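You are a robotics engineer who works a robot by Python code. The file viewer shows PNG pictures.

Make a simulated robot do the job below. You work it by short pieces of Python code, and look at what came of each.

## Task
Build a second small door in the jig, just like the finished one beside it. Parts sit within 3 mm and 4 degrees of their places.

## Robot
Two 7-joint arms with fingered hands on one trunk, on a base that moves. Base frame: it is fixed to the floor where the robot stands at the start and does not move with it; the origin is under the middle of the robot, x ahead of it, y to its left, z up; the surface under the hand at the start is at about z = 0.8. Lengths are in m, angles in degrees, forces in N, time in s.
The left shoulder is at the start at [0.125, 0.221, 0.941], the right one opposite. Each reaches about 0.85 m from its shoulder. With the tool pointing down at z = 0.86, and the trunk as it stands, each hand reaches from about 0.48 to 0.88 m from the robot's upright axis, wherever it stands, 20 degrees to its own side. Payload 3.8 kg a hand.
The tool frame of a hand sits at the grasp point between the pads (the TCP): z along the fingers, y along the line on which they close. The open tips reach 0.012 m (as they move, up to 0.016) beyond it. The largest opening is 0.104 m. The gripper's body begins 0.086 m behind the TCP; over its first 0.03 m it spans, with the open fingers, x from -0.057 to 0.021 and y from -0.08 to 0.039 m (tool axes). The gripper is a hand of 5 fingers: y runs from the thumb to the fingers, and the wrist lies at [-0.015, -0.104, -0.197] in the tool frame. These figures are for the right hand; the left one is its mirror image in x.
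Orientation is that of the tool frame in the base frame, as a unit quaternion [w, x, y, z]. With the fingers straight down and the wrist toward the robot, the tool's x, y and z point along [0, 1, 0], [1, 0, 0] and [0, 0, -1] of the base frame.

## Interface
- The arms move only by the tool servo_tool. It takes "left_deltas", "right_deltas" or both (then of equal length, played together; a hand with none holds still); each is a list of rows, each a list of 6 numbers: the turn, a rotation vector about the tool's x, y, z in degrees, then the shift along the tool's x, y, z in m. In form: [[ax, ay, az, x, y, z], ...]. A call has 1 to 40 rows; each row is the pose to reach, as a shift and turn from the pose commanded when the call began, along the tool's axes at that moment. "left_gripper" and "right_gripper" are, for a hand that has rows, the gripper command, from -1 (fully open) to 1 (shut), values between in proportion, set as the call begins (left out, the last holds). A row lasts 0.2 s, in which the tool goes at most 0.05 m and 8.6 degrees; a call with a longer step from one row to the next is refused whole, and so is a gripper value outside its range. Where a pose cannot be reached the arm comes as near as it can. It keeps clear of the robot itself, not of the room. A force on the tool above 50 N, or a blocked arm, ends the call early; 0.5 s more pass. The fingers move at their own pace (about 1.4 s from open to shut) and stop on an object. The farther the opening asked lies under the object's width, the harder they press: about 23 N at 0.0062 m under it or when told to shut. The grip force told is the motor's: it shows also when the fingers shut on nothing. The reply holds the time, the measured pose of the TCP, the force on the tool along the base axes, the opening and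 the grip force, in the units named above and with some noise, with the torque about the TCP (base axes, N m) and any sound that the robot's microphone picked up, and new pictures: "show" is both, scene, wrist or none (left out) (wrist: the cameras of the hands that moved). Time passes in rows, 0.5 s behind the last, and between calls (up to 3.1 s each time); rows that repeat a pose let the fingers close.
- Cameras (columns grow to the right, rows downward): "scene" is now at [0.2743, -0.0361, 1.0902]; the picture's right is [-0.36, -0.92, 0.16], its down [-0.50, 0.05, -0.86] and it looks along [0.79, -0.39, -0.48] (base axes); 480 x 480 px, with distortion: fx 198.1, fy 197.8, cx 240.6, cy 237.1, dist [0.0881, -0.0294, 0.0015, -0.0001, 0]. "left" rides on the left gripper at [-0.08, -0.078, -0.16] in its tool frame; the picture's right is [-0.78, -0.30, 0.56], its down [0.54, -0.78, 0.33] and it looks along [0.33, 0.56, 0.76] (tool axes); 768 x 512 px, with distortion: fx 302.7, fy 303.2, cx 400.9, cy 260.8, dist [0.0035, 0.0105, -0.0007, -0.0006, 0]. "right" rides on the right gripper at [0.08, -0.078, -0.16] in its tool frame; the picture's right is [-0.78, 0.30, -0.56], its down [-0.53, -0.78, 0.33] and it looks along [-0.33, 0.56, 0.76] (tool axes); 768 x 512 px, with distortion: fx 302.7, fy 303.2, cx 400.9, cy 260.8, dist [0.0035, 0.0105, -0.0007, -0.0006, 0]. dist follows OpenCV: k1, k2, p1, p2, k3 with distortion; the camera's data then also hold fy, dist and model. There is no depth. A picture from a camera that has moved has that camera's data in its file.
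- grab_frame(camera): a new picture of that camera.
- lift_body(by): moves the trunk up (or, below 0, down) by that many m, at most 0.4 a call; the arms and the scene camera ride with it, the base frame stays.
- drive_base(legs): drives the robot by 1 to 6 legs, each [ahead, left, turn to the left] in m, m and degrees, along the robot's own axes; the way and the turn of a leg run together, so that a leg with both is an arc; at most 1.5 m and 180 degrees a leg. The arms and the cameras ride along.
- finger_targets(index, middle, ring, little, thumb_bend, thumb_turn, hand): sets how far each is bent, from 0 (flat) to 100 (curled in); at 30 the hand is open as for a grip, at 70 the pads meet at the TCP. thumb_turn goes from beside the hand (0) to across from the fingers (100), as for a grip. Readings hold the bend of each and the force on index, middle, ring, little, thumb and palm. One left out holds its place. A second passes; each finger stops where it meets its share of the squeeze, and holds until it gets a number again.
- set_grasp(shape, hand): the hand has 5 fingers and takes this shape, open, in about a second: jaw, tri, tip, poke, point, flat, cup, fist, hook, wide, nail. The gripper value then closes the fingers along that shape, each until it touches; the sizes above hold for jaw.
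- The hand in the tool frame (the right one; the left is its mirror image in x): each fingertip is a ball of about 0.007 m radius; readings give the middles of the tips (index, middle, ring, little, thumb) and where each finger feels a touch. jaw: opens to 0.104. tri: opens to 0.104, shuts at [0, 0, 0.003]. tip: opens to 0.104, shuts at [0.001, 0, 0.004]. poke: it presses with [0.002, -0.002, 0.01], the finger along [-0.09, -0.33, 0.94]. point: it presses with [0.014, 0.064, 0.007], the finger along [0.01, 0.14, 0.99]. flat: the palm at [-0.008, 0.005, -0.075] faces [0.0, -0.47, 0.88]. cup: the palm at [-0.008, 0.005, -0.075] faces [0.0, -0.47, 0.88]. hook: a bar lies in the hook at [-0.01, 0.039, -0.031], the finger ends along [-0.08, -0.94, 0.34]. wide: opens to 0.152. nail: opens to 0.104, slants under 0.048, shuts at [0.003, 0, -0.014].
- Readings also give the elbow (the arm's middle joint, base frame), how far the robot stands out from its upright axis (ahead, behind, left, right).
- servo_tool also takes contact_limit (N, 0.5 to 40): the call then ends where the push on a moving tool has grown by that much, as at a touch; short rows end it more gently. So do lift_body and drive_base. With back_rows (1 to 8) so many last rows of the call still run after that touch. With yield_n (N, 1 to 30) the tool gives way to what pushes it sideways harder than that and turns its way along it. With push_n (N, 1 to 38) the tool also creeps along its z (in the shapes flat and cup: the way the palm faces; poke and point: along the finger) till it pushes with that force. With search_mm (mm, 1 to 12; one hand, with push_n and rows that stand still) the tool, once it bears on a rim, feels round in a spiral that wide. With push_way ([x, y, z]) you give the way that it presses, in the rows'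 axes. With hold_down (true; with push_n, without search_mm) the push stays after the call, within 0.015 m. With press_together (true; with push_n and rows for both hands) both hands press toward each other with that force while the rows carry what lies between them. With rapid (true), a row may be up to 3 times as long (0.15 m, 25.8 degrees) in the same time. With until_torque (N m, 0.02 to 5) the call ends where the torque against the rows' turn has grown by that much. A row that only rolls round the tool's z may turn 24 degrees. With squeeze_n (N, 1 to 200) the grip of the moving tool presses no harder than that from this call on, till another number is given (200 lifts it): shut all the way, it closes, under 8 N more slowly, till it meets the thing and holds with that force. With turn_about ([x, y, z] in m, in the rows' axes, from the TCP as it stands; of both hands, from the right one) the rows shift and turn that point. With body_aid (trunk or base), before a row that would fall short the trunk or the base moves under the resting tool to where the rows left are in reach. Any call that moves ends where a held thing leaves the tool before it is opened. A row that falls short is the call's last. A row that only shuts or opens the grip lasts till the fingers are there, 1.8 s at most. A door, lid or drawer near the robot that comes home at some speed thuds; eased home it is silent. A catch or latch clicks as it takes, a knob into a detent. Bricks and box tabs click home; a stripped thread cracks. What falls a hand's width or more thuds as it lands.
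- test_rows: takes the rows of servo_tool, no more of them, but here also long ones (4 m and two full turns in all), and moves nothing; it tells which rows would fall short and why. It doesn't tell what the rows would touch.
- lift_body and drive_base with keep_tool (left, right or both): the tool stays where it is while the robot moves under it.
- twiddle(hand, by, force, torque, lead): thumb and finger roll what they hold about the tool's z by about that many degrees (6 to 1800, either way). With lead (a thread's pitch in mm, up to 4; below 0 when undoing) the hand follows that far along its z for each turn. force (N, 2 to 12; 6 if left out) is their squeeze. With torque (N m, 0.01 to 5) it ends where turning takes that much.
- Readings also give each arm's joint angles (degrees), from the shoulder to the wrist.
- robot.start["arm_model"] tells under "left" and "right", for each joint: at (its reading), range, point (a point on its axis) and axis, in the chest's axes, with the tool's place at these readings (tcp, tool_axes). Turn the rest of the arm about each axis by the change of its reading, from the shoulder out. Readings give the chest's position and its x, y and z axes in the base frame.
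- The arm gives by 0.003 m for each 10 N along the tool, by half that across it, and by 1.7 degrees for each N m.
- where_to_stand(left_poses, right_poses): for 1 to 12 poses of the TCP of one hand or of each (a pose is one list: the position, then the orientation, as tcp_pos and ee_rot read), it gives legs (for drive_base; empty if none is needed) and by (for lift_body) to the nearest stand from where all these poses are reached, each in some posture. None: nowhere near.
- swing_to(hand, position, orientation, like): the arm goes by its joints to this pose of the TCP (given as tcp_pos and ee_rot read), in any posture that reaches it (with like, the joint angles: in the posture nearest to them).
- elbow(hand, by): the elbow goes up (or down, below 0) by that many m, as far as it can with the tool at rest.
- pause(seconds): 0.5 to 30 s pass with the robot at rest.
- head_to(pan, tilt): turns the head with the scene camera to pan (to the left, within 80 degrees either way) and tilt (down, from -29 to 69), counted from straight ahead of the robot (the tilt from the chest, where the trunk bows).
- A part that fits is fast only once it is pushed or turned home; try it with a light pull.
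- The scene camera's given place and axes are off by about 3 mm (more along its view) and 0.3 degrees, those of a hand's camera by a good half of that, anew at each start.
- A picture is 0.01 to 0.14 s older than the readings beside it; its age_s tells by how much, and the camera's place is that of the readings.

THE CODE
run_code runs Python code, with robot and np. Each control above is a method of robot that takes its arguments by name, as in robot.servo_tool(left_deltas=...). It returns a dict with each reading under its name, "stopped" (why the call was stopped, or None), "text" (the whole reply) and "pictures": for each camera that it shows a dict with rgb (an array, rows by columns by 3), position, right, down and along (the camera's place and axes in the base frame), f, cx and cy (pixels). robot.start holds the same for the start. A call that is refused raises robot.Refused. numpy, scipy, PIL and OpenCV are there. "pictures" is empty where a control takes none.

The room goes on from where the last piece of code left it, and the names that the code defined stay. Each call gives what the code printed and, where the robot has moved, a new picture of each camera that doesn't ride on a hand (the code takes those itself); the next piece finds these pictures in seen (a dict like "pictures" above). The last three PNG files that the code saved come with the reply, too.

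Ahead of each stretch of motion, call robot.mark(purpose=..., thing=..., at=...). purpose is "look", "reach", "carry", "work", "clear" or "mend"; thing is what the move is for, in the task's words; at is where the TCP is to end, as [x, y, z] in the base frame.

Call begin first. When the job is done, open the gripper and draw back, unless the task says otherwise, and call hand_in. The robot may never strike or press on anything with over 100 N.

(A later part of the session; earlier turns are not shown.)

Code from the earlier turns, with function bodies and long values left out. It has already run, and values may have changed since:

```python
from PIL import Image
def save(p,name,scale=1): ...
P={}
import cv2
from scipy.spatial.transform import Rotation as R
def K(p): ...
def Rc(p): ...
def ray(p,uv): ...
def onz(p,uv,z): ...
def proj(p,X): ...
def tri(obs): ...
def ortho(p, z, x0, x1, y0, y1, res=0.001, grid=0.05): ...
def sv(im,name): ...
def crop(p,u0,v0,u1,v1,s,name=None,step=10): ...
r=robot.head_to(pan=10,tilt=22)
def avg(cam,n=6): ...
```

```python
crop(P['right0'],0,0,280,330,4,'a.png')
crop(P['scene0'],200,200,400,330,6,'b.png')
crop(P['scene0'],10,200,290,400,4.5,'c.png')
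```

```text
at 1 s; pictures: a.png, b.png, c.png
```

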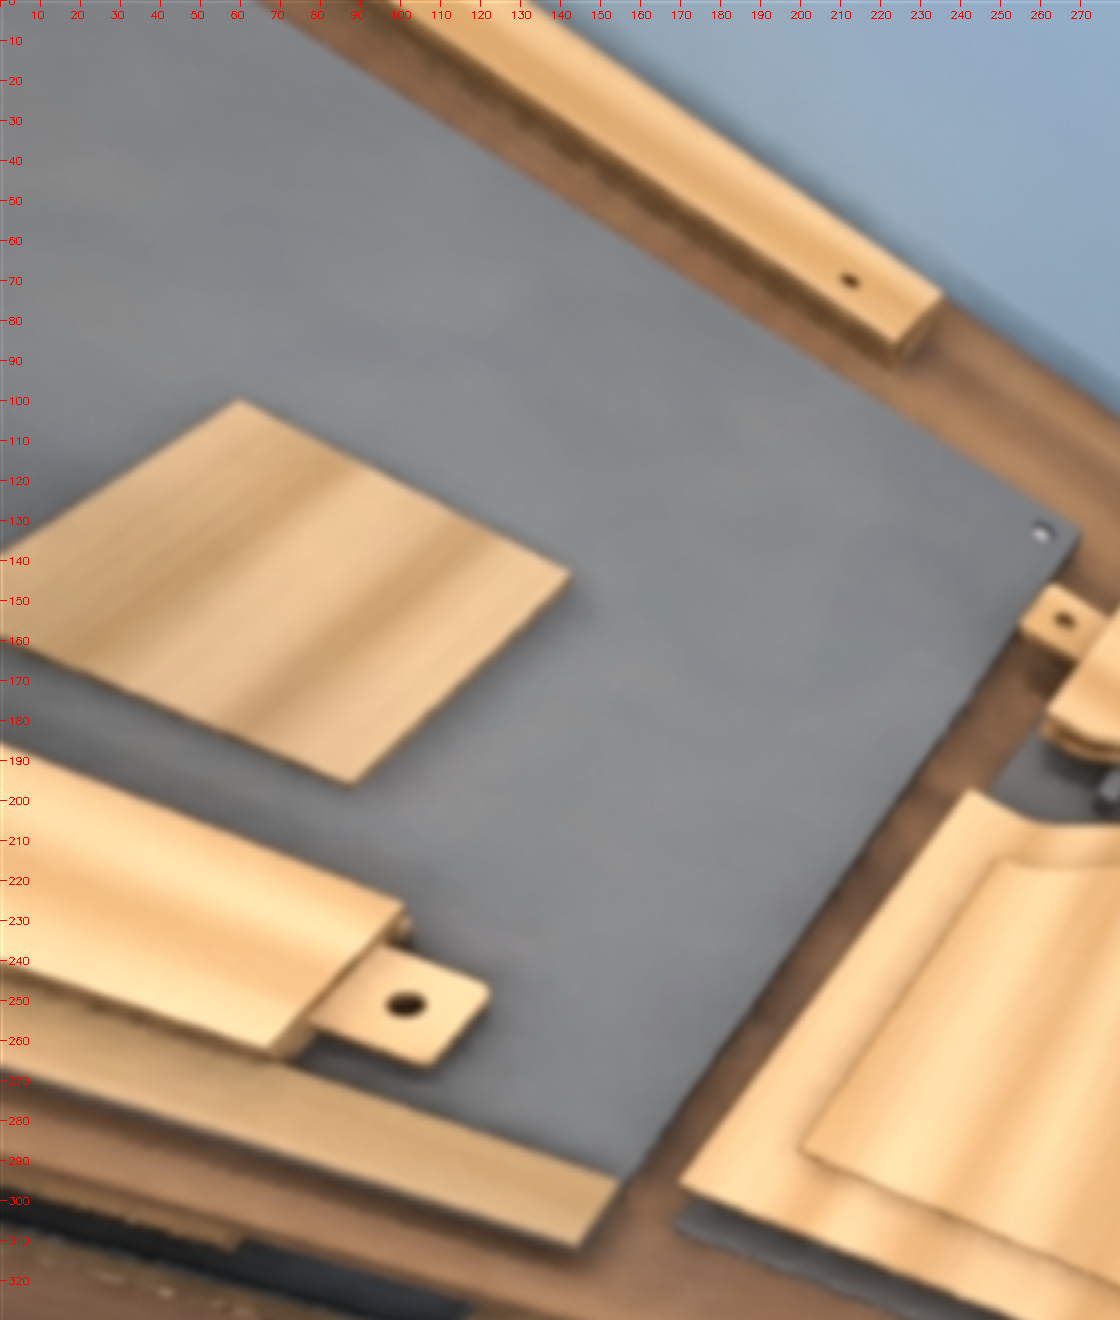

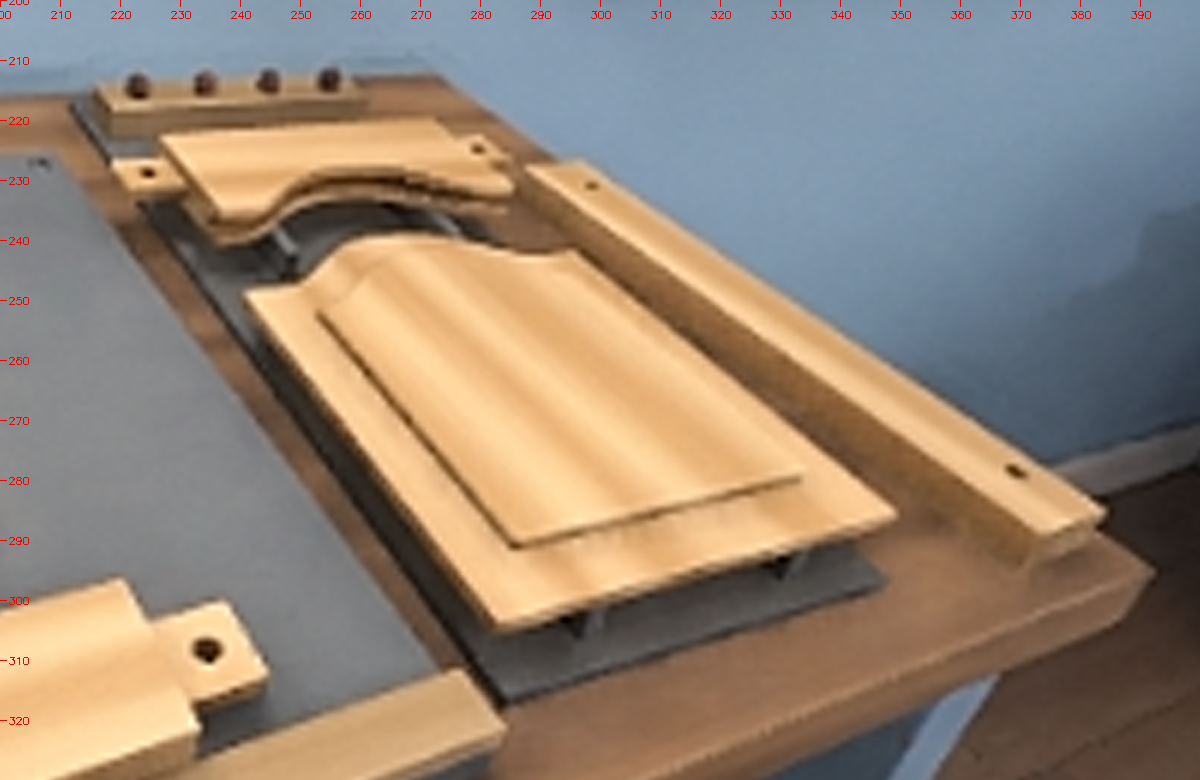

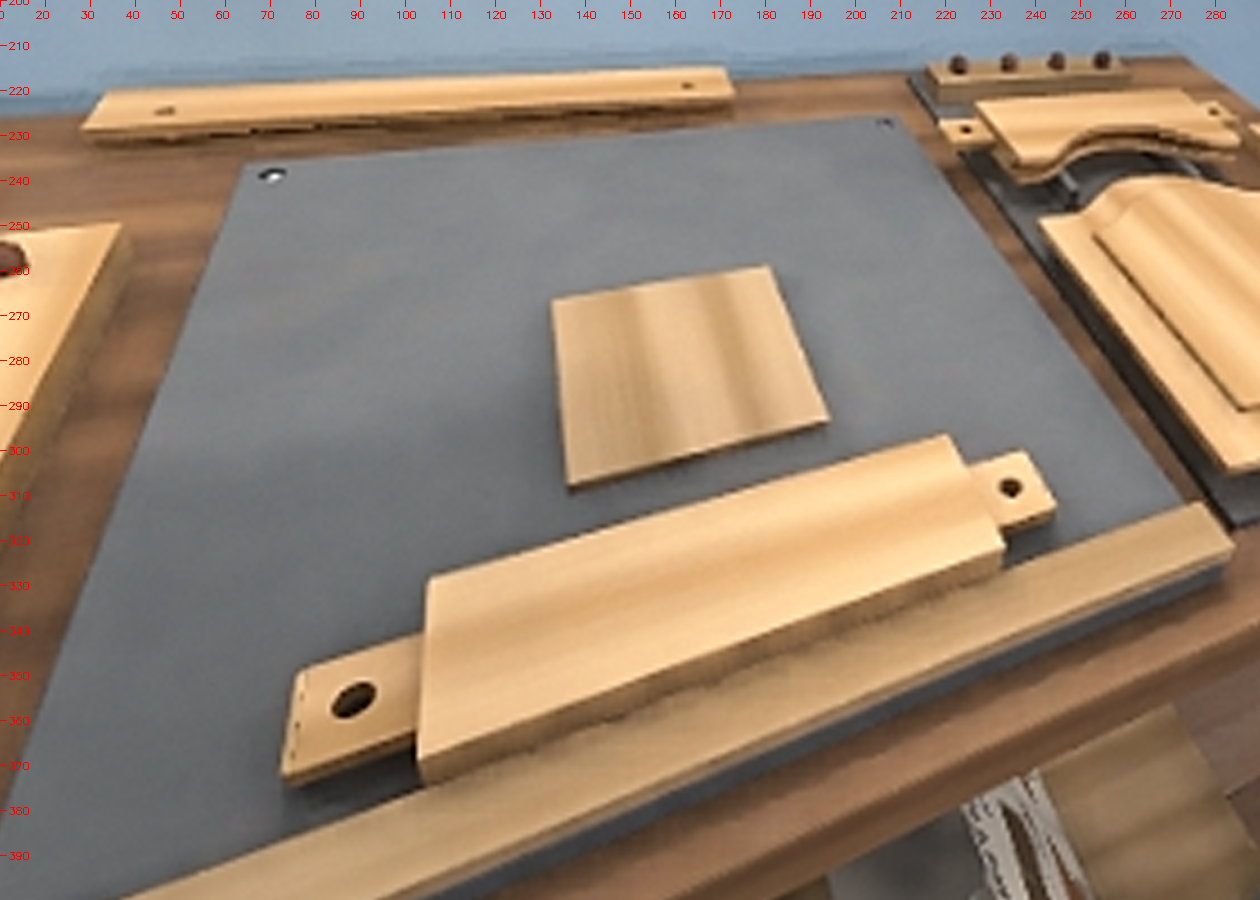

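```python
from scipy.optimize import least_squares
OBS={
'left0':dict(padFL=(514.2,303.1),padFR=(570.2,264.7),padNR=(635.3,330.9),padNL=(565.8,371.1),
 brFL=(557.1,412.9),brFR=(698.2,338.2),brNR=(756.2,389.1),brNL=(591.3,463.3),brHL=(562.2,442.2),brHR=(740.7,354.4),feFL=(525.8,494.7),
 scR=(568.6,157.2),jigFR=(569,147.4),trFL=(613.4,132.2),trNL=(660,163),trFR=(751.6,30.6),trHL=(616.6,153),
 bkFL=(569.4,110),bkNL=(583.6,119.4),bkNR=(699.4,29.2),bkFR=(678.6,22.4),p1=(588.2,102.4),p2=(614.2,81.6),p3=(642.4,59.4),p4=(672.8,35.4),
 paFL=(683.4,194),raFL=(725,191.4),sAFR=(491.1,164.6),sANR=(504.9,178),sANL=(378.9,279.7),sAHR=(486.9,183.4),sAHL=(386.3,265.7),scL=(418.9,276),
 dFR=(410,307.1),dNR=(507.7,505.7),dpFR=(402.6,327.7),dpNR=(475.7,490)),
'right0':dict(padFL=(59.8,99.5),padFR=(143,143.5),padNR=(88.2,196.5),brFR=(101,226),brNR=(67.5,262.2),brHR=(101.2,251.2),feFR=(155.8,296),feNR=(144.8,311.8),
 scR=(260.5,133),jigFR=(270.2,132.8),sAFR=(236,73.5),sANR=(223.8,86),sAHR=(212.5,70),trFL=(282,149.2),trNL=(261.5,177.8),trFR=(359,199.8),trNR=(346.2,229),trHL=(266,154.8),trHR=(359.8,214.5),
 p1=(307.8,134.8),p2=(325.8,147.5),p3=(343.2,159.5),p4=(359.8,171.2),bkFL=(300.8,124.8),bkNL=(293.2,135.8),bkNR=(364.2,182.2),bkFR=(369,173),
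 paFL=(242.8,197),paFR=(339.2,251),paNR=(298,347),paNL=(169.8,295.5),raNL=(200.2,286.5),raNR=(291.5,325.8),raFL=(249.2,214.2),
 sBFL=(372.2,226.5),sBFR=(390,236.5),sBNR=(350.8,379.8),sBNL=(326.8,372.2),sBHF=(380.5,243),sBHN=(347.2,360.5)),
'scene0':dict(p1=(223,214.3),p2=(234.2,214),p3=(244.7,213.5),p4=(254.8,213.2),trFL=(226.7,222.5),trNL=(236.5,235.3),trFR=(272.2,219.8),trNR=(285.7,231),trHL=(224.7,228.8),trHR=(279.7,224.8),
 paFL=(240.5,248.7),paFR=(296.2,241.5),paNR=(349.5,285.7),paNL=(282.8,304),raNL=(285.7,290.5),raNR=(333.8,279.2),raFL=(253,251.3),
 sBFL=(287.7,227.8),sBFR=(296.8,226.7),sBNR=(384.3,285.3),sBNL=(373.3,289.3),sBHF=(298.7,230.8),sBHN=(369.3,278.3),
 brFR=(220.5,296.3),brNR=(233.5,320.8),brHR=(234.5,308.3),feFR=(277,311.3),feNR=(284.3,321.7),
 padFL=(132.7,266.7),padFR=(180.9,258.9),padNR=(194.4,293.3),padNL=(136.2,307.8),brFL=(105.1,328.4),brNL=(102.7,368.9),brHL=(88.4,355.3),
 sANL=(27.8,228.4),sAFR=(170.9,214.7),sANR=(173.3,221.3),sAHL=(46.7,224.4),sAHR=(162.7,219.1),scL=(70.4,238.9),dFR=(37.1,249.6)),
's1':dict(padFL=(278,196.4),padFR=(323.3,194.4),padNR=(338,230.7),padNL=(283.1,231.8),brFL=(263.6,240.4),brFR=(373.1,239.3),brNR=(389.6,268.4),brNL=(264.4,267.6),brHL=(254,255.8),brHR=(390.7,255.6),
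 feFL=(206.9,272.9),feFR=(460,274.7),feNR=(471.8,289.1),sAFR=(312.9,147.3),sANR=(315.3,154.7),sANL=(208.2,159.3),sAHL=(217.8,156.7),sAHR=(304.4,152),scL=(232.4,168.9),scR=(355.1,161.6),
 p1=(382.2,144),p2=(400.4,143.1),p3=(419.1,141.8),p4=(438.2,140.7),trFL=(387.3,154.2),trNL=(402.4,171.6),trHL=(383.3,162.7),paFL=(405.8,189.6),paNL=(474.2,268.9),
 dFR=(215,175.6),dNR=(188.6,274.4),dpFR=(201.8,179.4),dpNR=(174.8,258.6))}
def camof(k): return 'scene' if k[0]=='s' else ('left' if k[0]=='l' else 'right')
def corr(p,d):
    q=dict(p); M=Rc(p); q['position']=np.array(p['position'])+M@d[:3]; M2=M@R.from_rotvec(d[3:]).as_matrix()
    q['right'],q['down'],q['along']=M2.T; return q
def bundle(OBS,extra=None,verbose=True):
    names=sorted({n for o in OBS.values() for n in o if sum(n in oo for oo in OBS.values())>=2})
    X0=np.array([tri([(P[k],o[n]) for k,o in OBS.items() if n in o])[0] for n in names])
    cams=['scene','left','right']; views=list(OBS)
    sig={'scene':np.array([.002,.002,.004,.004,.004,.004]),'left':np.array([.0012,.0012,.002,.0025,.0025,.0025])}; sig['right']=sig['left']
    sv_=np.array([.0003]*3+[.0006]*3)
    nv=len(views)
    def f(x):
        D=x[:18].reshape(3,6); V=x[18:18+6*nv].reshape(nv,6); X=x[18+6*nv:].reshape(-1,3); res=[]
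        for j,(k,o) in enumerate(OBS.items()):
            q=corr(P[k],D[cams.index(camof(k))]+V[j]); ns=[n for n in o if n in names]
            res.append(((proj(q,X[[names.index(n) for n in ns]])-np.array([o[n] for n in ns]))/0.35).ravel())
        for i,c in enumerate(cams): res.append(D[i]/sig[c])
        res.append((V/sv_).ravel())
        if extra: res.append(extra(dict(zip(names,X))))
        return np.concatenate(res)
    s=least_squares(f,np.r_[np.zeros(18+6*nv),X0.ravel()],loss='soft_l1',f_scale=2,x_scale=0.001)
    D=dict(zip(cams,s.x[:18].reshape(3,6))); X=dict(zip(names,s.x[18+6*nv:].reshape(-1,3)))
    if verbose:
        print('rms',np.sqrt(np.mean(s.fun**2)))
        for c in D: print(c,D[c][:3]*1000,np.degrees(D[c][3:]))
    return D,X
def flat(X):
    out=[]
    for g in [['padFL','padFR','padNR','padNL'],['brFL','brFR','brNR','brNL'],['brHL','brHR'],['scL','scR'],['feFL','feFR','feNR'],['trFL','trFR','trNL','trNR'],['trHL','trHR'],['paFL','paFR','paNL','paNR'],['raFL','raNL','raNR'],['p1','p2','p3','p4'],['bkFL','bkFR','bkNL','bkNR'],
      ['sAFR','sANR','sANL','sAHL','sAHR','sBFL','sBFR','sBNL','sBNR','sBHF','sBHN','dFR','dNR']]:
        z=np.array([X[n][2] for n in g if n in X]); out.append((z-z.mean())/0.0002)
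    return np.concatenate(out)
D,X=bundle(OBS,flat)
for n in X: print(n,X[n])
def C(k): return corr(P[k],D[camof(k)])
```

```text
rms 0.5325452973042573
scene [-0.2911  2.0568 -4.9779] [-0.232  -0.0835  0.1165]
left [-0.5749 -0.8606 -1.0106] [-0.0596  0.1141 -0.0806]
right [-0.8015 -0.1351  2.1503] [-0.0313  0.0212  0.1548]
bkFL [ 0.8434 -0.211   0.8303]
bkFR [ 0.8545 -0.3696  0.8303]
bkNL [ 0.8108 -0.2133  0.8303]
bkNR [ 0.8233 -0.3711  0.8303]
brFL [0.4798 0.0296 0.8347]
brFR [ 0.497  -0.1282  0.8347]
brHL [0.4523 0.0417 0.8288]
brHR [ 0.473  -0.1457  0.8288]
brNL [0.4284 0.024  0.8346]
brNR [ 0.4463 -0.1341  0.8345]
dFR [0.6993 0.1664 0.8225]
dNR [0.4129 0.1342 0.8225]
dpFR [0.6709 0.1902 0.8276]
dpNR [0.4358 0.1637 0.8278]
feFL [0.4178 0.1079 0.823 ]
feFR [ 0.4544 -0.2185  0.8229]
feNR [ 0.4338 -0.2205  0.8229]
jigFR [ 0.7955 -0.179   0.814 ]
p1 [ 0.8297 -0.2321  0.8348]
p2 [ 0.8324 -0.2715  0.8348]
p3 [ 0.8352 -0.3111  0.8349]
p4 [ 0.8379 -0.3506  0.8348]
paFL [ 0.6364 -0.2189  0.8309]
paFR [ 0.6499 -0.3928  0.8309]
paNL [ 0.46   -0.2314  0.8309]
paNR [ 0.4724 -0.4056  0.8309]
padFL [0.6199 0.0102 0.8214]
padFR [ 0.6296 -0.0785  0.8214]
padNL [ 0.5162 -0.0016  0.8214]
padNR [ 0.5262 -0.0901  0.8213]
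raFL [ 0.6151 -0.2423  0.8348]
raNL [ 0.4852 -0.2524  0.8347]
raNR [ 0.494  -0.3816  0.8347]
sAFR [ 0.8541 -0.0757  0.8225]
sAHL [0.8025 0.1837 0.8225]
sAHR [ 0.825  -0.0518  0.8226]
sANL [0.7851 0.2082 0.8225]
sANR [ 0.8116 -0.0797  0.8224]
sBFL [ 0.7462 -0.43    0.8226]
sBFR [ 0.7523 -0.4732  0.8225]
sBHF [ 0.724  -0.46    0.8225]
sBHN [ 0.489  -0.4897  0.8226]
sBNL [ 0.4596 -0.4654  0.8225]
sBNR [ 0.4648 -0.5076  0.8225]
scL [0.7467 0.1317 0.8156]
scR [ 0.7797 -0.1687  0.8156]
trFL [ 0.7537 -0.2181  0.8439]
trFR [ 0.7649 -0.377   0.8439]
trHL [ 0.7266 -0.2044  0.8388]
trHR [ 0.74   -0.3926  0.8388]
trNL [ 0.6791 -0.2228  0.8439]
trNR [ 0.6898 -0.3821  0.8439]
at 1 s; pictures: none, as the robot has not moved
```

```python
a=ortho(C('left0'),0.8225,0.38,0.90,-0.45,0.42,0.0007); sv(a,'a.png')
a=ortho(C('right0'),0.831,0.40,0.90,-0.55,-0.05,0.0005); sv(a,'b.png')
a=ortho(C('s1'),0.8225,0.35,0.90,-0.25,0.45,0.0006); sv(a,'c.png')
def d(a,b): return np.linalg.norm((X[a]-X[b])[:2])*1000
def ang(a,b): v=X[b]-X[a]; return np.degrees(np.arctan2(v[1],v[0]))
for a,b in [('brFR','brFL'),('brNR','brNL'),('brHR','brHL'),('brNL','brFL'),('brNR','brFR'),('feFR','feFL'),('trFR','trFL'),('trHR','trHL'),('trNL','trFL'),('trNR','trFR'),('paNR','paNL'),('paFR','paFL'),('paNL','paFL'),('paNR','paFR'),('raNR','raNL'),('sBNL','sBFL'),('sBNR','sBFR'),('sBHN','sBHF'),('sBNR','sBNL'),('sBFR','sBFL'),('sAHR','sAHL'),('sANR','sANL'),('sANR','sAFR'),('dNR','dFR'),('dpNR','dpFR'),('padNL','padFL'),('padNR','padNL'),('scR','scL')]:
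    print(a,b,round(d(a,b),1),round(ang(a,b),2))
```

```text
brFR brFL 158.8 96.24
brNR brNL 159.1 96.48
brHR brHL 188.6 96.29
brNL brFL 51.7 6.25
brNR brFR 51.0 6.57
feFR feFL 328.5 96.4
trFR trFL 159.3 94.05
trHR trHL 188.7 94.08
trNL trFL 74.8 3.67
trNR trFR 75.3 3.9
paNR paNL 174.7 94.08
paFR paFL 174.5 94.42
paNL paFL 176.9 4.06
paNR paFR 177.9 4.12
raNR raNL 129.5 93.88
sBNL sBFL 288.8 7.06
sBNR sBFR 289.6 6.84
sBHN sBHF 236.8 7.19
sBNR sBNL 42.5 96.94
sBFR sBFL 43.6 97.98
sAHR sAHL 236.6 95.46
sANR sANL 289.0 95.27
sANR sAFR 42.6 5.31
dNR dFR 288.2 6.41
dpNR dpFR 236.6 6.42
padNL padFL 104.4 6.53
padNR padNL 89.0 96.46
scR scL 302.2 96.27
at 1 s; pictures: a.png, b.png, c.png
```

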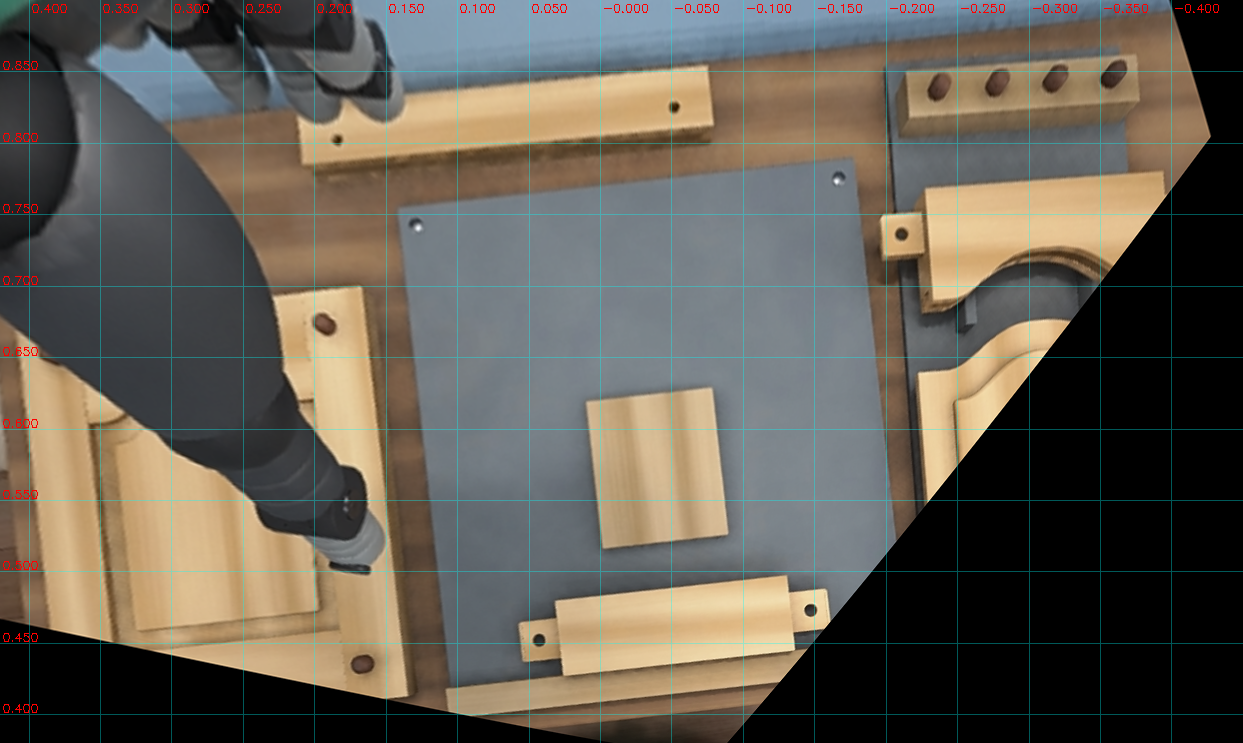

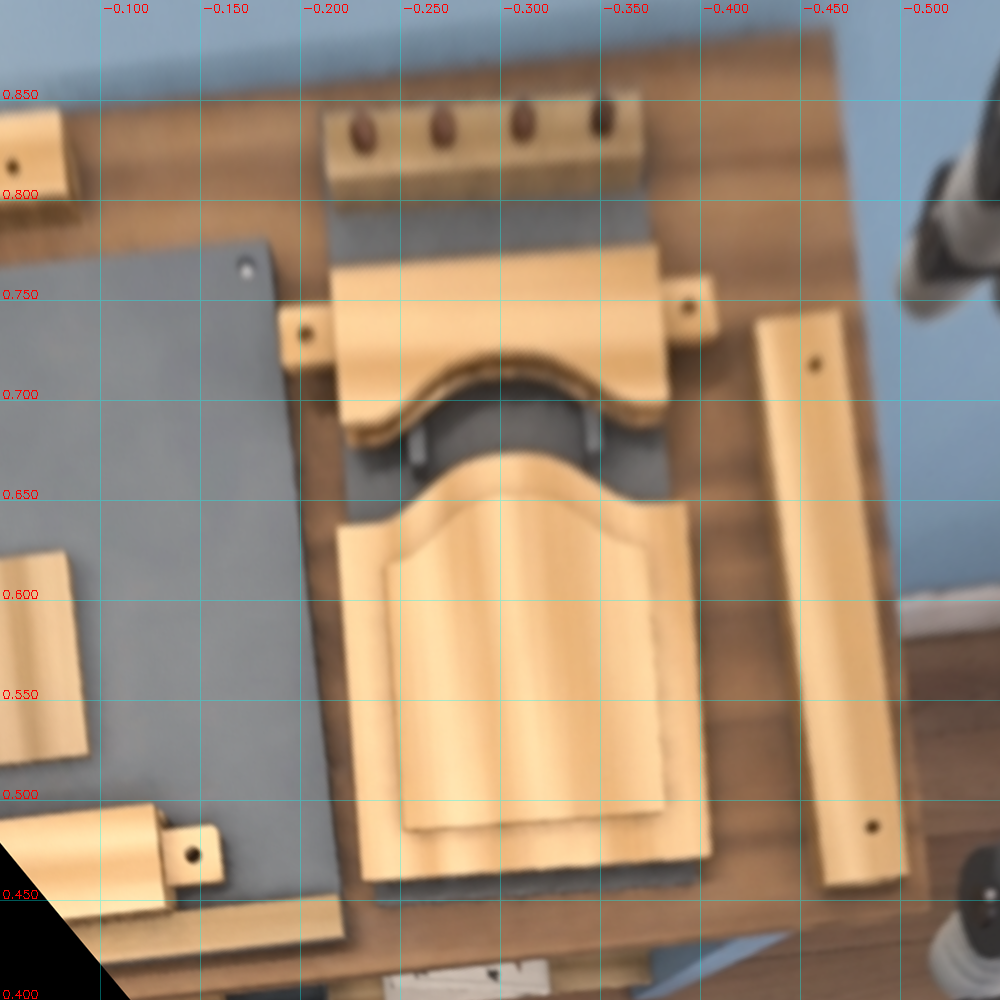

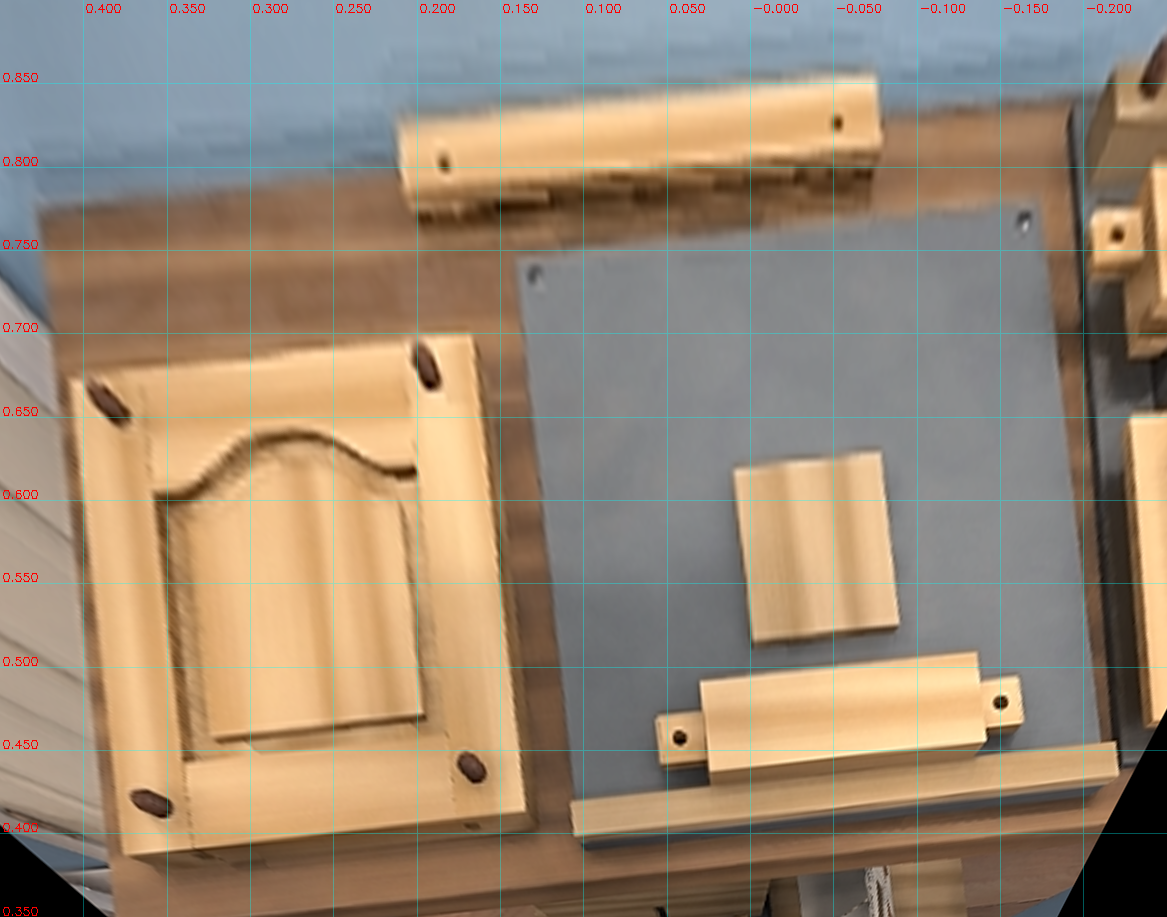

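```python
crop(P['scene0'],280,110,480,220,6,'a.png')
crop(P['right0'],440,100,640,260,6,'b.png')
crop(P['right0'],330,270,460,380,8,'c.png')
```

```text
at 1 s; pictures: a.png, b.png, c.png
```

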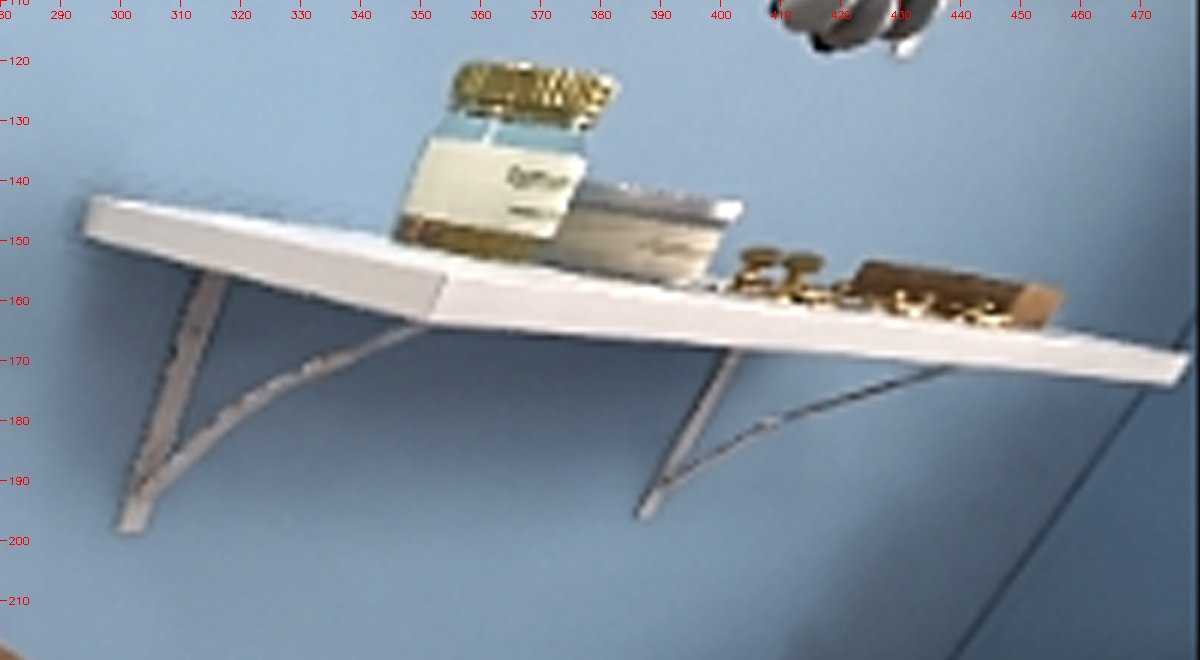

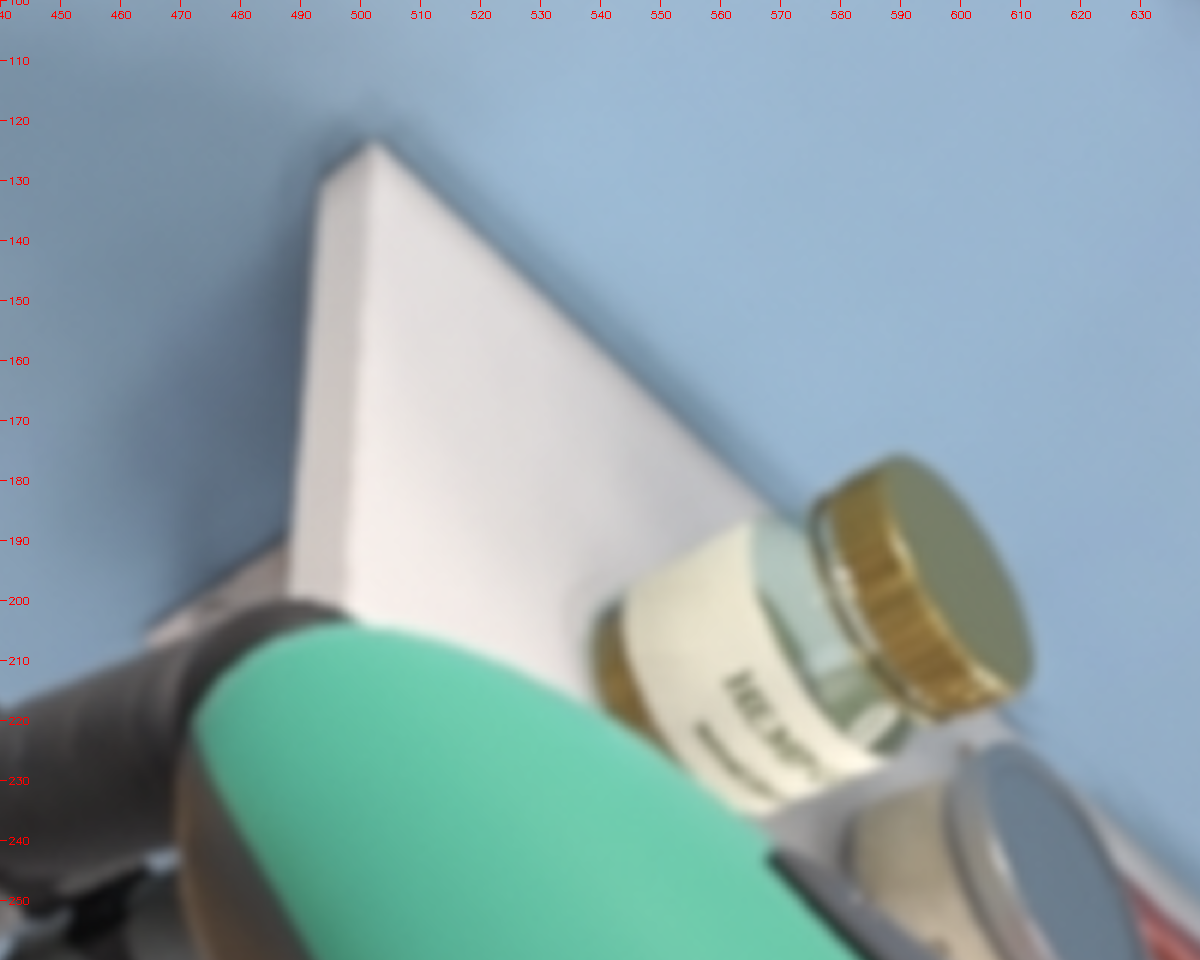

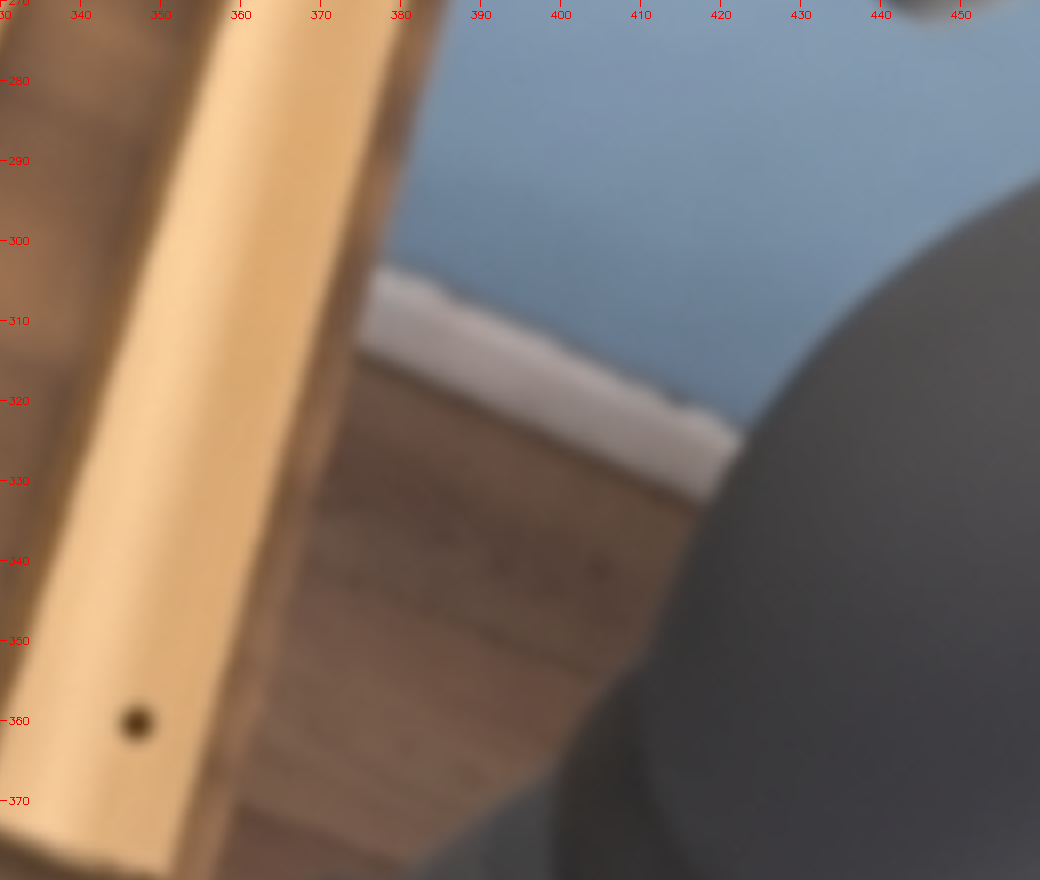

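```python
TH=np.radians(6.36)
U=np.array([np.cos(TH),np.sin(TH),0]); V=np.array([-np.sin(TH),np.cos(TH),0]); Z=np.array([0,0,1.])
O=(X['brHL']+X['brHR'])/2-0.026*U; O[2]=0   # middle of the door's bottom edge
def J(p): p=np.array(p,float); return np.stack([(p-O)@U,(p-O)@V,p[...,2]],-1)
def W(u,v,z): return O+u*U+v*V+z*Z
a,e=tri([(C('scene0'),(295.3,142.3)),(C('right0'),(502.5,123.2))]); print('shelf corner',a,J(a),e)
b,e=tri([(C('scene0'),(293.8,148.8)),(C('right0'),(493.3,130.5))]); print('shelf corner low',b,J(b),e)
print('skirting foot',J(onz(C('right0'),[(375,313.5),(418,333)],0)))
print('table corners',J(onz(C('right0'),[(407.3,190),(352.5,393)],0.8025)),J(onz(C('s1'),[(132.5,160.2),(100,304.8),(230,304.2)],0.8025)))
for n in X: print(n,J(X[n]))
# shelf front corner
d_=ray(C('scene0'),(354.2,155.5))[0]; o=C('scene0')['position']; t=((a-o)@V)/(d_@V); print('shelf front',o+t*d_)
print(O)
```

```text
shelf corner [ 0.9337 -0.5049  1.063 ] [ 0.444  -0.5023  1.063 ] [array([0., 0.]), array([ 0. , -0.1])]
shelf corner low [ 0.931  -0.5037  1.0428] [ 0.4414 -0.5008  1.0428] [array([-0.1, -0.1]), array([-0. ,  0.2])]
skirting foot [[ 0.4351 -0.8467  0.    ]
 [ 0.4341 -1.1199  0.    ]]
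table corners [[ 0.4333 -0.4702  0.8025]
 [-0.0376 -0.4716  0.8025]] [[ 0.4315  0.472   0.8025]
 [-0.0379  0.3159  0.8025]
 [-0.0381  0.1286  0.8025]]
bkFL [ 0.3868 -0.2002  0.8303]
bkFR [ 0.3803 -0.3591  0.8303]
bkNL [ 0.3542 -0.1989  0.8303]
bkNR [ 0.3491 -0.3572  0.8303]
brFL [0.052  0.0792 0.8347]
brFR [ 0.0517 -0.0796  0.8347]
brHL [0.0261 0.0943 0.8288]
brHR [ 0.0259 -0.0943  0.8288]
brNL [0.0003 0.0793 0.8346]
brNR [ 0.0007 -0.0798  0.8345]
dFR [0.2854 0.1908 0.8225]
dNR [-0.0028  0.1906  0.8225]
dpFR [0.2598 0.2176 0.8276]
dpNR [0.0232 0.2174 0.8278]
feFL [-0.0009  0.1639  0.823 ]
feFR [-0.0006 -0.1646  0.8229]
feNR [-0.0214 -0.1643  0.8229]
jigFR [ 0.3428 -0.1631  0.814 ]
p1 [ 0.3708 -0.2196  0.8348]
p2 [ 0.3692 -0.2591  0.8348]
p3 [ 0.3676 -0.2988  0.8349]
p4 [ 0.3658 -0.3384  0.8348]
paFL [ 0.1802 -0.1851  0.8309]
paFR [ 0.1743 -0.3595  0.8309]
paNL [ 0.0035 -0.178   0.8309]
paNR [-0.0035 -0.3526  0.8309]
padFL [0.1892 0.0444 0.8214]
padFR [ 0.189  -0.0449  0.8214]
padNL [0.0848 0.0441 0.8214]
padNR [ 0.0849 -0.0449  0.8213]
raFL [ 0.1564 -0.206   0.8348]
raNL [ 0.0262 -0.2017  0.8347]
raNR [ 0.0206 -0.331   0.8347]
sAFR [ 0.4124 -0.067   0.8225]
sAHL [0.3899 0.1966 0.8225]
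sAHR [ 0.3862 -0.04    0.8226]
sANL [0.3753 0.2228 0.8225]
sANR [ 0.3698 -0.0662  0.8224]
sBFL [ 0.2659 -0.4071  0.8226]
sBFR [ 0.2672 -0.4507  0.8225]
sBHF [ 0.2405 -0.4345  0.8225]
sBHN [ 0.0037 -0.4379  0.8226]
sBNL [-0.0228 -0.4106  0.8225]
sBNR [-0.0224 -0.4531  0.8225]
scL [0.3286 0.1511 0.8156]
scR [ 0.3282 -0.1511  0.8156]
trFL [ 0.2968 -0.1973  0.8439]
trFR [ 0.2904 -0.3565  0.8439]
trHL [ 0.2714 -0.1808  0.8388]
trHR [ 0.2639 -0.3693  0.8388]
trNL [ 0.2221 -0.1938  0.8439]
trNR [ 0.2152 -0.3533  0.8439]
shelf front [ 0.6987 -0.5311  1.0615]
[ 0.4368 -0.0549  0.    ]
at 1 s; pictures: none, as the robot has not moved
```

```python
import time
from scipy.spatial.transform import Slerp
from scipy.interpolate import PchipInterpolator
R0=np.array([[0,1,0],[1,0,0],[0,0,-1.]]).T
def Rz(a): return R.from_euler('z',a,degrees=True).as_matrix()
def ori(yaw,pitch=0,roll=0):
    # yaw about base z; pitch>0: fingers lean along tool +y; roll>0: fingers lean to tool +x
    return Rz(yaw)@R0@R.from_euler('x',-pitch,degrees=True).as_matrix()@R.from_euler('y',roll,degrees=True).as_matrix()
def q_(M): q=R.from_matrix(M).as_quat(); return [q[3],*q[:3]]
def M_(q): return R.from_quat([*q[1:],q[0]]).as_matrix()
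def pl(p,M): return [float(x) for x in [*p,*q_(M)]]
S={'r':r}
CMD={h:(np.array(r[h+'_tcp_pos']),M_(r[h+'_ee_rot'])) for h in ['left','right']}
def meas(h): r=S['r']; return np.array(r[h+'_tcp_pos']),M_(r[h+'_ee_rot'])
def rows_of(h,poses,base=None):
    p0,M0=base or CMD[h]
    return [[float(x) for x in [*R.from_matrix(M0.T@M).as_rotvec(degrees=True),*(M0.T@(p-p0))]] for p,M in poses]
print(ori(0,20,0)[:,2],ori(0,0,15)[:,2])
JY=6.36
PL={'panel pick':dict(left=[(W(0.098,-0.171,0.831),ori(4.1,0,-15))],right=[(W(0.091,-0.366,0.831),ori(4.1,0,15))]),
 'panel place':dict(left=[(W(0.14,0.098,0.828),ori(JY,0,-15))],right=[(W(0.14,-0.098,0.828),ori(JY,0,15))]),
 'rail':dict(right=[(W(0.271,-0.276,0.837),ori(4.1)),(W(0.30,0,0.827),ori(JY)),(W(0.265,0,0.835),ori(JY,-18))]),
 'stileA':dict(left=[(W(0.37,0.078,0.815),ori(5.4,5)),(W(0.145,-0.13,0.827),ori(JY-90))]),
 'stileB':dict(right=[(W(0.115,-0.43,0.815),ori(97.1)),(W(0.14,0.13,0.827),ori(JY+90))]),
 'pegs R':dict(right=[(W(0.3708,-0.2196,0.84),ori(JY+45)),(W(0.3658,-0.338,0.84),ori(JY+45)),(W(0.026,0.094,0.85),ori(JY+45)),(W(0.026,-0.094,0.85),ori(JY+45)),(W(0.263,0.094,0.85),ori(JY+45))]),
 'pegs R0':dict(right=[(W(0.3708,-0.2196,0.84),ori(JY)),(W(0.3658,-0.338,0.84),ori(JY))]),
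}
for k,v in PL.items():
    res=robot.where_to_stand(**{h+'_poses':[pl(*x) for x in v[h]] for h in v})
    print(k,res['text'])
```

```text
[ 0.342   0.     -0.9397] [ 0.      0.2588 -0.9659]
panel pick legs: []
by: 0.0
panel place legs: []
by: 0.0
rail legs: [[0.075, 0.075, 0.0]]
by: 0.0
stileA legs: [[0.075, 0.0, 0.0]]
by: 0.0
stileB legs: [[0.075, -0.075, 0.0]]
by: 0.0
pegs R legs: [[0.075, -0.3, 0.0], [0.0, 0.0, 30.0]]
by: 0.0
pegs R0 legs: [[0.075, -0.075, 0.0], [0.0, 0.0, 15.0]]
by: 0.0
at 1 s; pictures: scene
```

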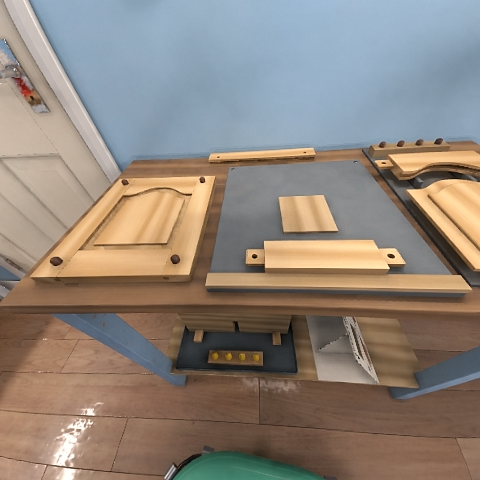

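```python
print('feet',J(onz(C('s1'),[(184,385),(397,399)],0)))
a,e=tri([(C('scene0'),(212,472)),(C('s1'),(418,387.5))]); print('low shelf corner?',J(a),e)
for z in [0.12,0.18,0.25,0.3]: print(z,J(onz(C('s1'),[(172,372),(418,387.5)],z)),onz(C('s1'),[(210,447),(260,456),(167,474)],z), onz(C('right0'),[(70,438),(104,480)],z))
AM=robot.start['arm_model']
def chest(r=None):
    r=r or S['r']; M=np.array(r['chest axes']).T; u,s,vt=np.linalg.svd(M); return np.array(r['chest position']),u@vt
def fk(h,q,ch):
    m=AM[h]; Rm=np.eye(3); t=np.zeros(3); pts=[]; axs=[]
    for i in range(7):
        a=np.array(m['axis'][i]); a/=np.linalg.norm(a); p=np.array(m['point'][i])
        pts.append(Rm@p+t); axs.append(Rm@a)
        Ri=R.from_rotvec(a*np.radians(q[i]-m['at'][i])).as_matrix()
        t=t+Rm@(p-Ri@p); Rm=Rm@Ri
    cp,cM=ch
    T=np.array(m['tool_axes']).T; u,s,vt=np.linalg.svd(T); T=u@vt
    return cp+cM@(Rm@np.array(m['tcp'])+t), cM@Rm@T, cp+np.array(pts)@cM.T, np.array(axs)@cM.T
def ik(h,p,M,ch,q0,it=60):
    lo,hi=np.array(AM[h]['range']).T; q=np.clip(np.array(q0,float),lo,hi)
    for _ in range(it):
        pp,MM,pts,ax=fk(h,q,ch)
        e=np.r_[p-pp,0.25*R.from_matrix(M@MM.T).as_rotvec()]
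        if np.linalg.norm(e)<1e-4: break
        Jc=np.r_[np.cross(ax,pp-pts).T,0.25*ax.T]
        free=np.ones(7,bool)
        for k in range(3):
            Jf=Jc*free; dq=np.degrees(Jf.T@np.linalg.solve(Jf@Jf.T+2e-4*np.eye(6),e))
            bad=((q>=hi-1e-6)&(dq>0))|((q<=lo+1e-6)&(dq<0))
            if not bad.any(): break
            free&=~bad
        s=min(1,15/max(np.abs(dq).max(),1e-9)); q=np.clip(q+s*dq,lo,hi)
    return q,np.linalg.norm(e),pts
ch0=chest()
for h in ['left','right']:
    p,M,pts,ax=fk(h,S['r'][h+'_joint angles'],ch0); print(h,p,pts)
def chest_at(x,y,th):
    cp,cM=ch0; return Rz(th)@(cp-np.array([0.0031,0.0019,0]))+np.array([x,y,0]),Rz(th)@cM
def report(ch,PL):
    for k,v in PL.items():
        for h in v:
            for p,M in v[h]:
                q,e,pts=ik(h,p,M,ch,robot.start[h+'_joint angles'])
                print('%-12s %-5s'%(k,h),np.round(p,3),'err %.3f'%e,np.round(q).astype(int),'elb',np.round(pts[3],2))
report(ch0,PL); print(); report(chest_at(0.085,-0.12,6),PL)
```

```text
feet [[-0.0181  0.419   0.    ]
 [-0.0224 -0.4366  0.    ]]
low shelf corner? [-0.1403  0.0156  0.942 ] [array([0.9, 3.8]), array([-1.3, -3.5])]
0.12 [[ 0.005   0.4414  0.12  ]
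 [-0.0019 -0.4629  0.12  ]] [[0.2226 0.1784 0.12  ]
 [0.229  0.0181 0.12  ]
 [0.148  0.2944 0.12  ]] [[ 0.2152 -0.1629  0.12  ]
 [ 0.1566 -0.2822  0.12  ]]
0.18 [[-0.0057  0.4191  0.18  ]
 [-0.0121 -0.4279  0.18  ]] [[0.2253 0.1681 0.18  ]
 [0.2313 0.0179 0.18  ]
 [0.1555 0.2767 0.18  ]] [[ 0.2228 -0.1702  0.18  ]
 [ 0.1672 -0.2834  0.18  ]]
0.25 [[-0.0181  0.393   0.25  ]
 [-0.024  -0.3872  0.25  ]] [[0.2284 0.156  0.25  ]
 [0.234  0.0177 0.25  ]
 [0.1641 0.256  0.25  ]] [[ 0.2317 -0.1787  0.25  ]
 [ 0.1796 -0.2848  0.25  ]]
0.3 [[-0.0269  0.3744  0.3   ]
 [-0.0325 -0.3581  0.3   ]] [[0.2307 0.1474 0.3   ]
 [0.2359 0.0175 0.3   ]
 [0.1703 0.2413 0.3   ]] [[ 0.238  -0.1847  0.3   ]
 [ 0.1884 -0.2858  0.3   ]]
left [0.5535 0.0414 1.099 ] [[0.1253 0.1534 0.9412]
 [0.1253 0.2224 0.9412]
 [0.2005 0.2501 0.9767]
 [0.3766 0.2906 1.0767]
 [0.4169 0.2243 1.1533]
 [0.4492 0.0563 1.2963]
 [0.4823 0.0563 1.2523]]
right [ 0.4428 -0.3842  1.1416] [[ 0.1253 -0.1508  0.9412]
 [ 0.1253 -0.2198  0.9413]
 [ 0.1431 -0.3016  0.9672]
 [ 0.1969 -0.4817  1.0528]
 [ 0.246  -0.4744  1.1499]
 [ 0.3382 -0.3996  1.3387]
 [ 0.3713 -0.3995  1.2948]]
panel pick   left  [ 0.553 -0.214  0.831] err 0.000 [115  -6 -79  84  52 -89  95] elb [0.41 0.17 0.95]
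panel pick   right [ 0.568 -0.409  0.831] err 0.000 [ 141   91 -104  102  101  -64   11] elb [ 0.15 -0.51  0.95]
panel place  left  [0.565 0.058 0.828] err 0.000 [102  44 -64 122  57 -89  82] elb [0.35 0.41 0.91]
panel place  right [ 0.587 -0.137  0.828] err 0.000 [ 136   62 -102  118   81  -58   59] elb [ 0.28 -0.46  1.  ]
rail         right [ 0.737 -0.299  0.837] err 0.000 [ 132   51 -101   76   86  -61   23] elb [ 0.32 -0.43  1.  ]
rail         right [ 0.735 -0.022  0.827] err 0.000 [ 131   18 -101   70   79  -64   51] elb [ 0.4  -0.28  1.02]
rail         right [ 0.7   -0.025  0.835] err 0.000 [131  11 -99  55  95 -79  37] elb [ 0.41 -0.25  1.02]
stileA       left  [0.796 0.064 0.815] err 0.000 [113  14 -75  57  50 -73  49] elb [0.42 0.26 0.94]
stileA       left  [ 0.595 -0.168  0.827] err 0.000 [107  -1 -64  64  86 -76 -23] elb [0.42 0.19 0.92]
stileB       right [ 0.599 -0.469  0.815] err 0.000 [ 125   49 -100   28  129 -112 -111] elb [ 0.34 -0.42  0.98]
stileB       right [0.562 0.09  0.827] err 0.000 [124  19 -89  80 121 -65 -39] elb [ 0.41 -0.29  0.99]
pegs R       right [ 0.83  -0.232  0.84 ] err 0.037 [122  12 -87   6 119 -76 -59] elb [ 0.41 -0.29  0.98]
pegs R       right [ 0.838 -0.35   0.84 ] err 0.066 [122  19 -87   2 120 -79 -69] elb [ 0.4  -0.33  0.98]
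pegs R       right [0.452 0.041 0.85 ] err 0.000 [142  38 -96 125  90 -57  42] elb [ 0.35 -0.37  1.05]
pegs R       right [ 0.473 -0.145  0.85 ] err 0.000 [141  74 -97 131 103 -62   7] elb [ 0.22 -0.49  0.99]
pegs R       right [0.688 0.068 0.85 ] err 0.000 [127  14 -93  65 101 -59   0] elb [ 0.41 -0.26  1.01]
pegs R0      right [ 0.83  -0.232  0.84 ] err 0.000 [125  21 -96  33  93 -61   7] elb [ 0.4  -0.3   0.99]
pegs R0      right [ 0.838 -0.35   0.84 ] err 0.014 [123  16 -92   3 103 -63 -22] elb [ 0.4  -0.31  0.98]

panel pick   left  [ 0.553 -0.214  0.831] err 0.000 [112  10 -76 116  55 -97 102] elb [0.47 0.16 0.94]
panel pick   right [ 0.568 -0.409  0.831] err 0.000 [ 148  112 -102  135   90  -73   32] elb [ 0.2  -0.61  0.89]
panel place  left  [0.565 0.058 0.828] err 0.000 [ 93  65 -53 138  67 -83  73] elb [0.3  0.38 0.91]
panel place  right [ 0.587 -0.137  0.828] err 0.000 [ 141   56 -102  135   73  -68   89] elb [ 0.42 -0.54  1.02]
rail         right [ 0.737 -0.299  0.837] err 0.000 [ 138   62 -103  108   75  -70   51] elb [ 0.4  -0.56  1.  ]
rail         right [ 0.735 -0.022  0.827] err 0.000 [ 135   16 -103   85   76  -72   73] elb [ 0.51 -0.35  1.04]
rail         right [ 0.7   -0.025  0.835] err 0.000 [ 135   12 -100   74   94  -81   61] elb [ 0.51 -0.33  1.04]
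stileA       left  [0.796 0.064 0.815] err 0.000 [108  33 -72  85  51 -77  50] elb [0.43 0.27 0.92]
stileA       left  [ 0.595 -0.168  0.827] err 0.000 [100  17 -61  96  88 -80 -15] elb [0.46 0.2  0.89]
stileB       right [ 0.599 -0.469  0.815] err 0.000 [ 139   86 -105   93  129  -95  -80] elb [ 0.3  -0.61  0.95]
stileB       right [0.562 0.09  0.827] err 0.000 [127  13 -91  89 112 -57 -17] elb [ 0.52 -0.33  1.  ]
pegs R       right [ 0.83  -0.232  0.84 ] err 0.000 [127  40 -94  65 110 -63 -23] elb [ 0.48 -0.47  0.99]
pegs R       right [ 0.838 -0.35   0.84 ] err 0.000 [127  47 -95  57 117 -69 -39] elb [ 0.46 -0.5   0.99]
pegs R       right [0.452 0.041 0.85 ] err 0.000 [150  18 -95 125  87 -59  69] elb [ 0.47 -0.37  1.11]
pegs R       right [ 0.473 -0.145  0.85 ] err 0.011 [152  62 -99 144  98 -62  41] elb [ 0.39 -0.56  1.04]
pegs R       right [0.688 0.068 0.85 ] err 0.000 [132  11 -95  79  93 -58  26] elb [ 0.51 -0.33  1.03]
pegs R0      right [ 0.83  -0.232  0.84 ] err 0.000 [ 133   40 -102   81   79  -65   44] elb [ 0.48 -0.47  1.01]
pegs R0      right [ 0.838 -0.35   0.84 ] err 0.000 [ 133   53 -102   79   84  -62   28] elb [ 0.44 -0.52  1.  ]
at 1 s; pictures: none, as the robot has not moved
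```

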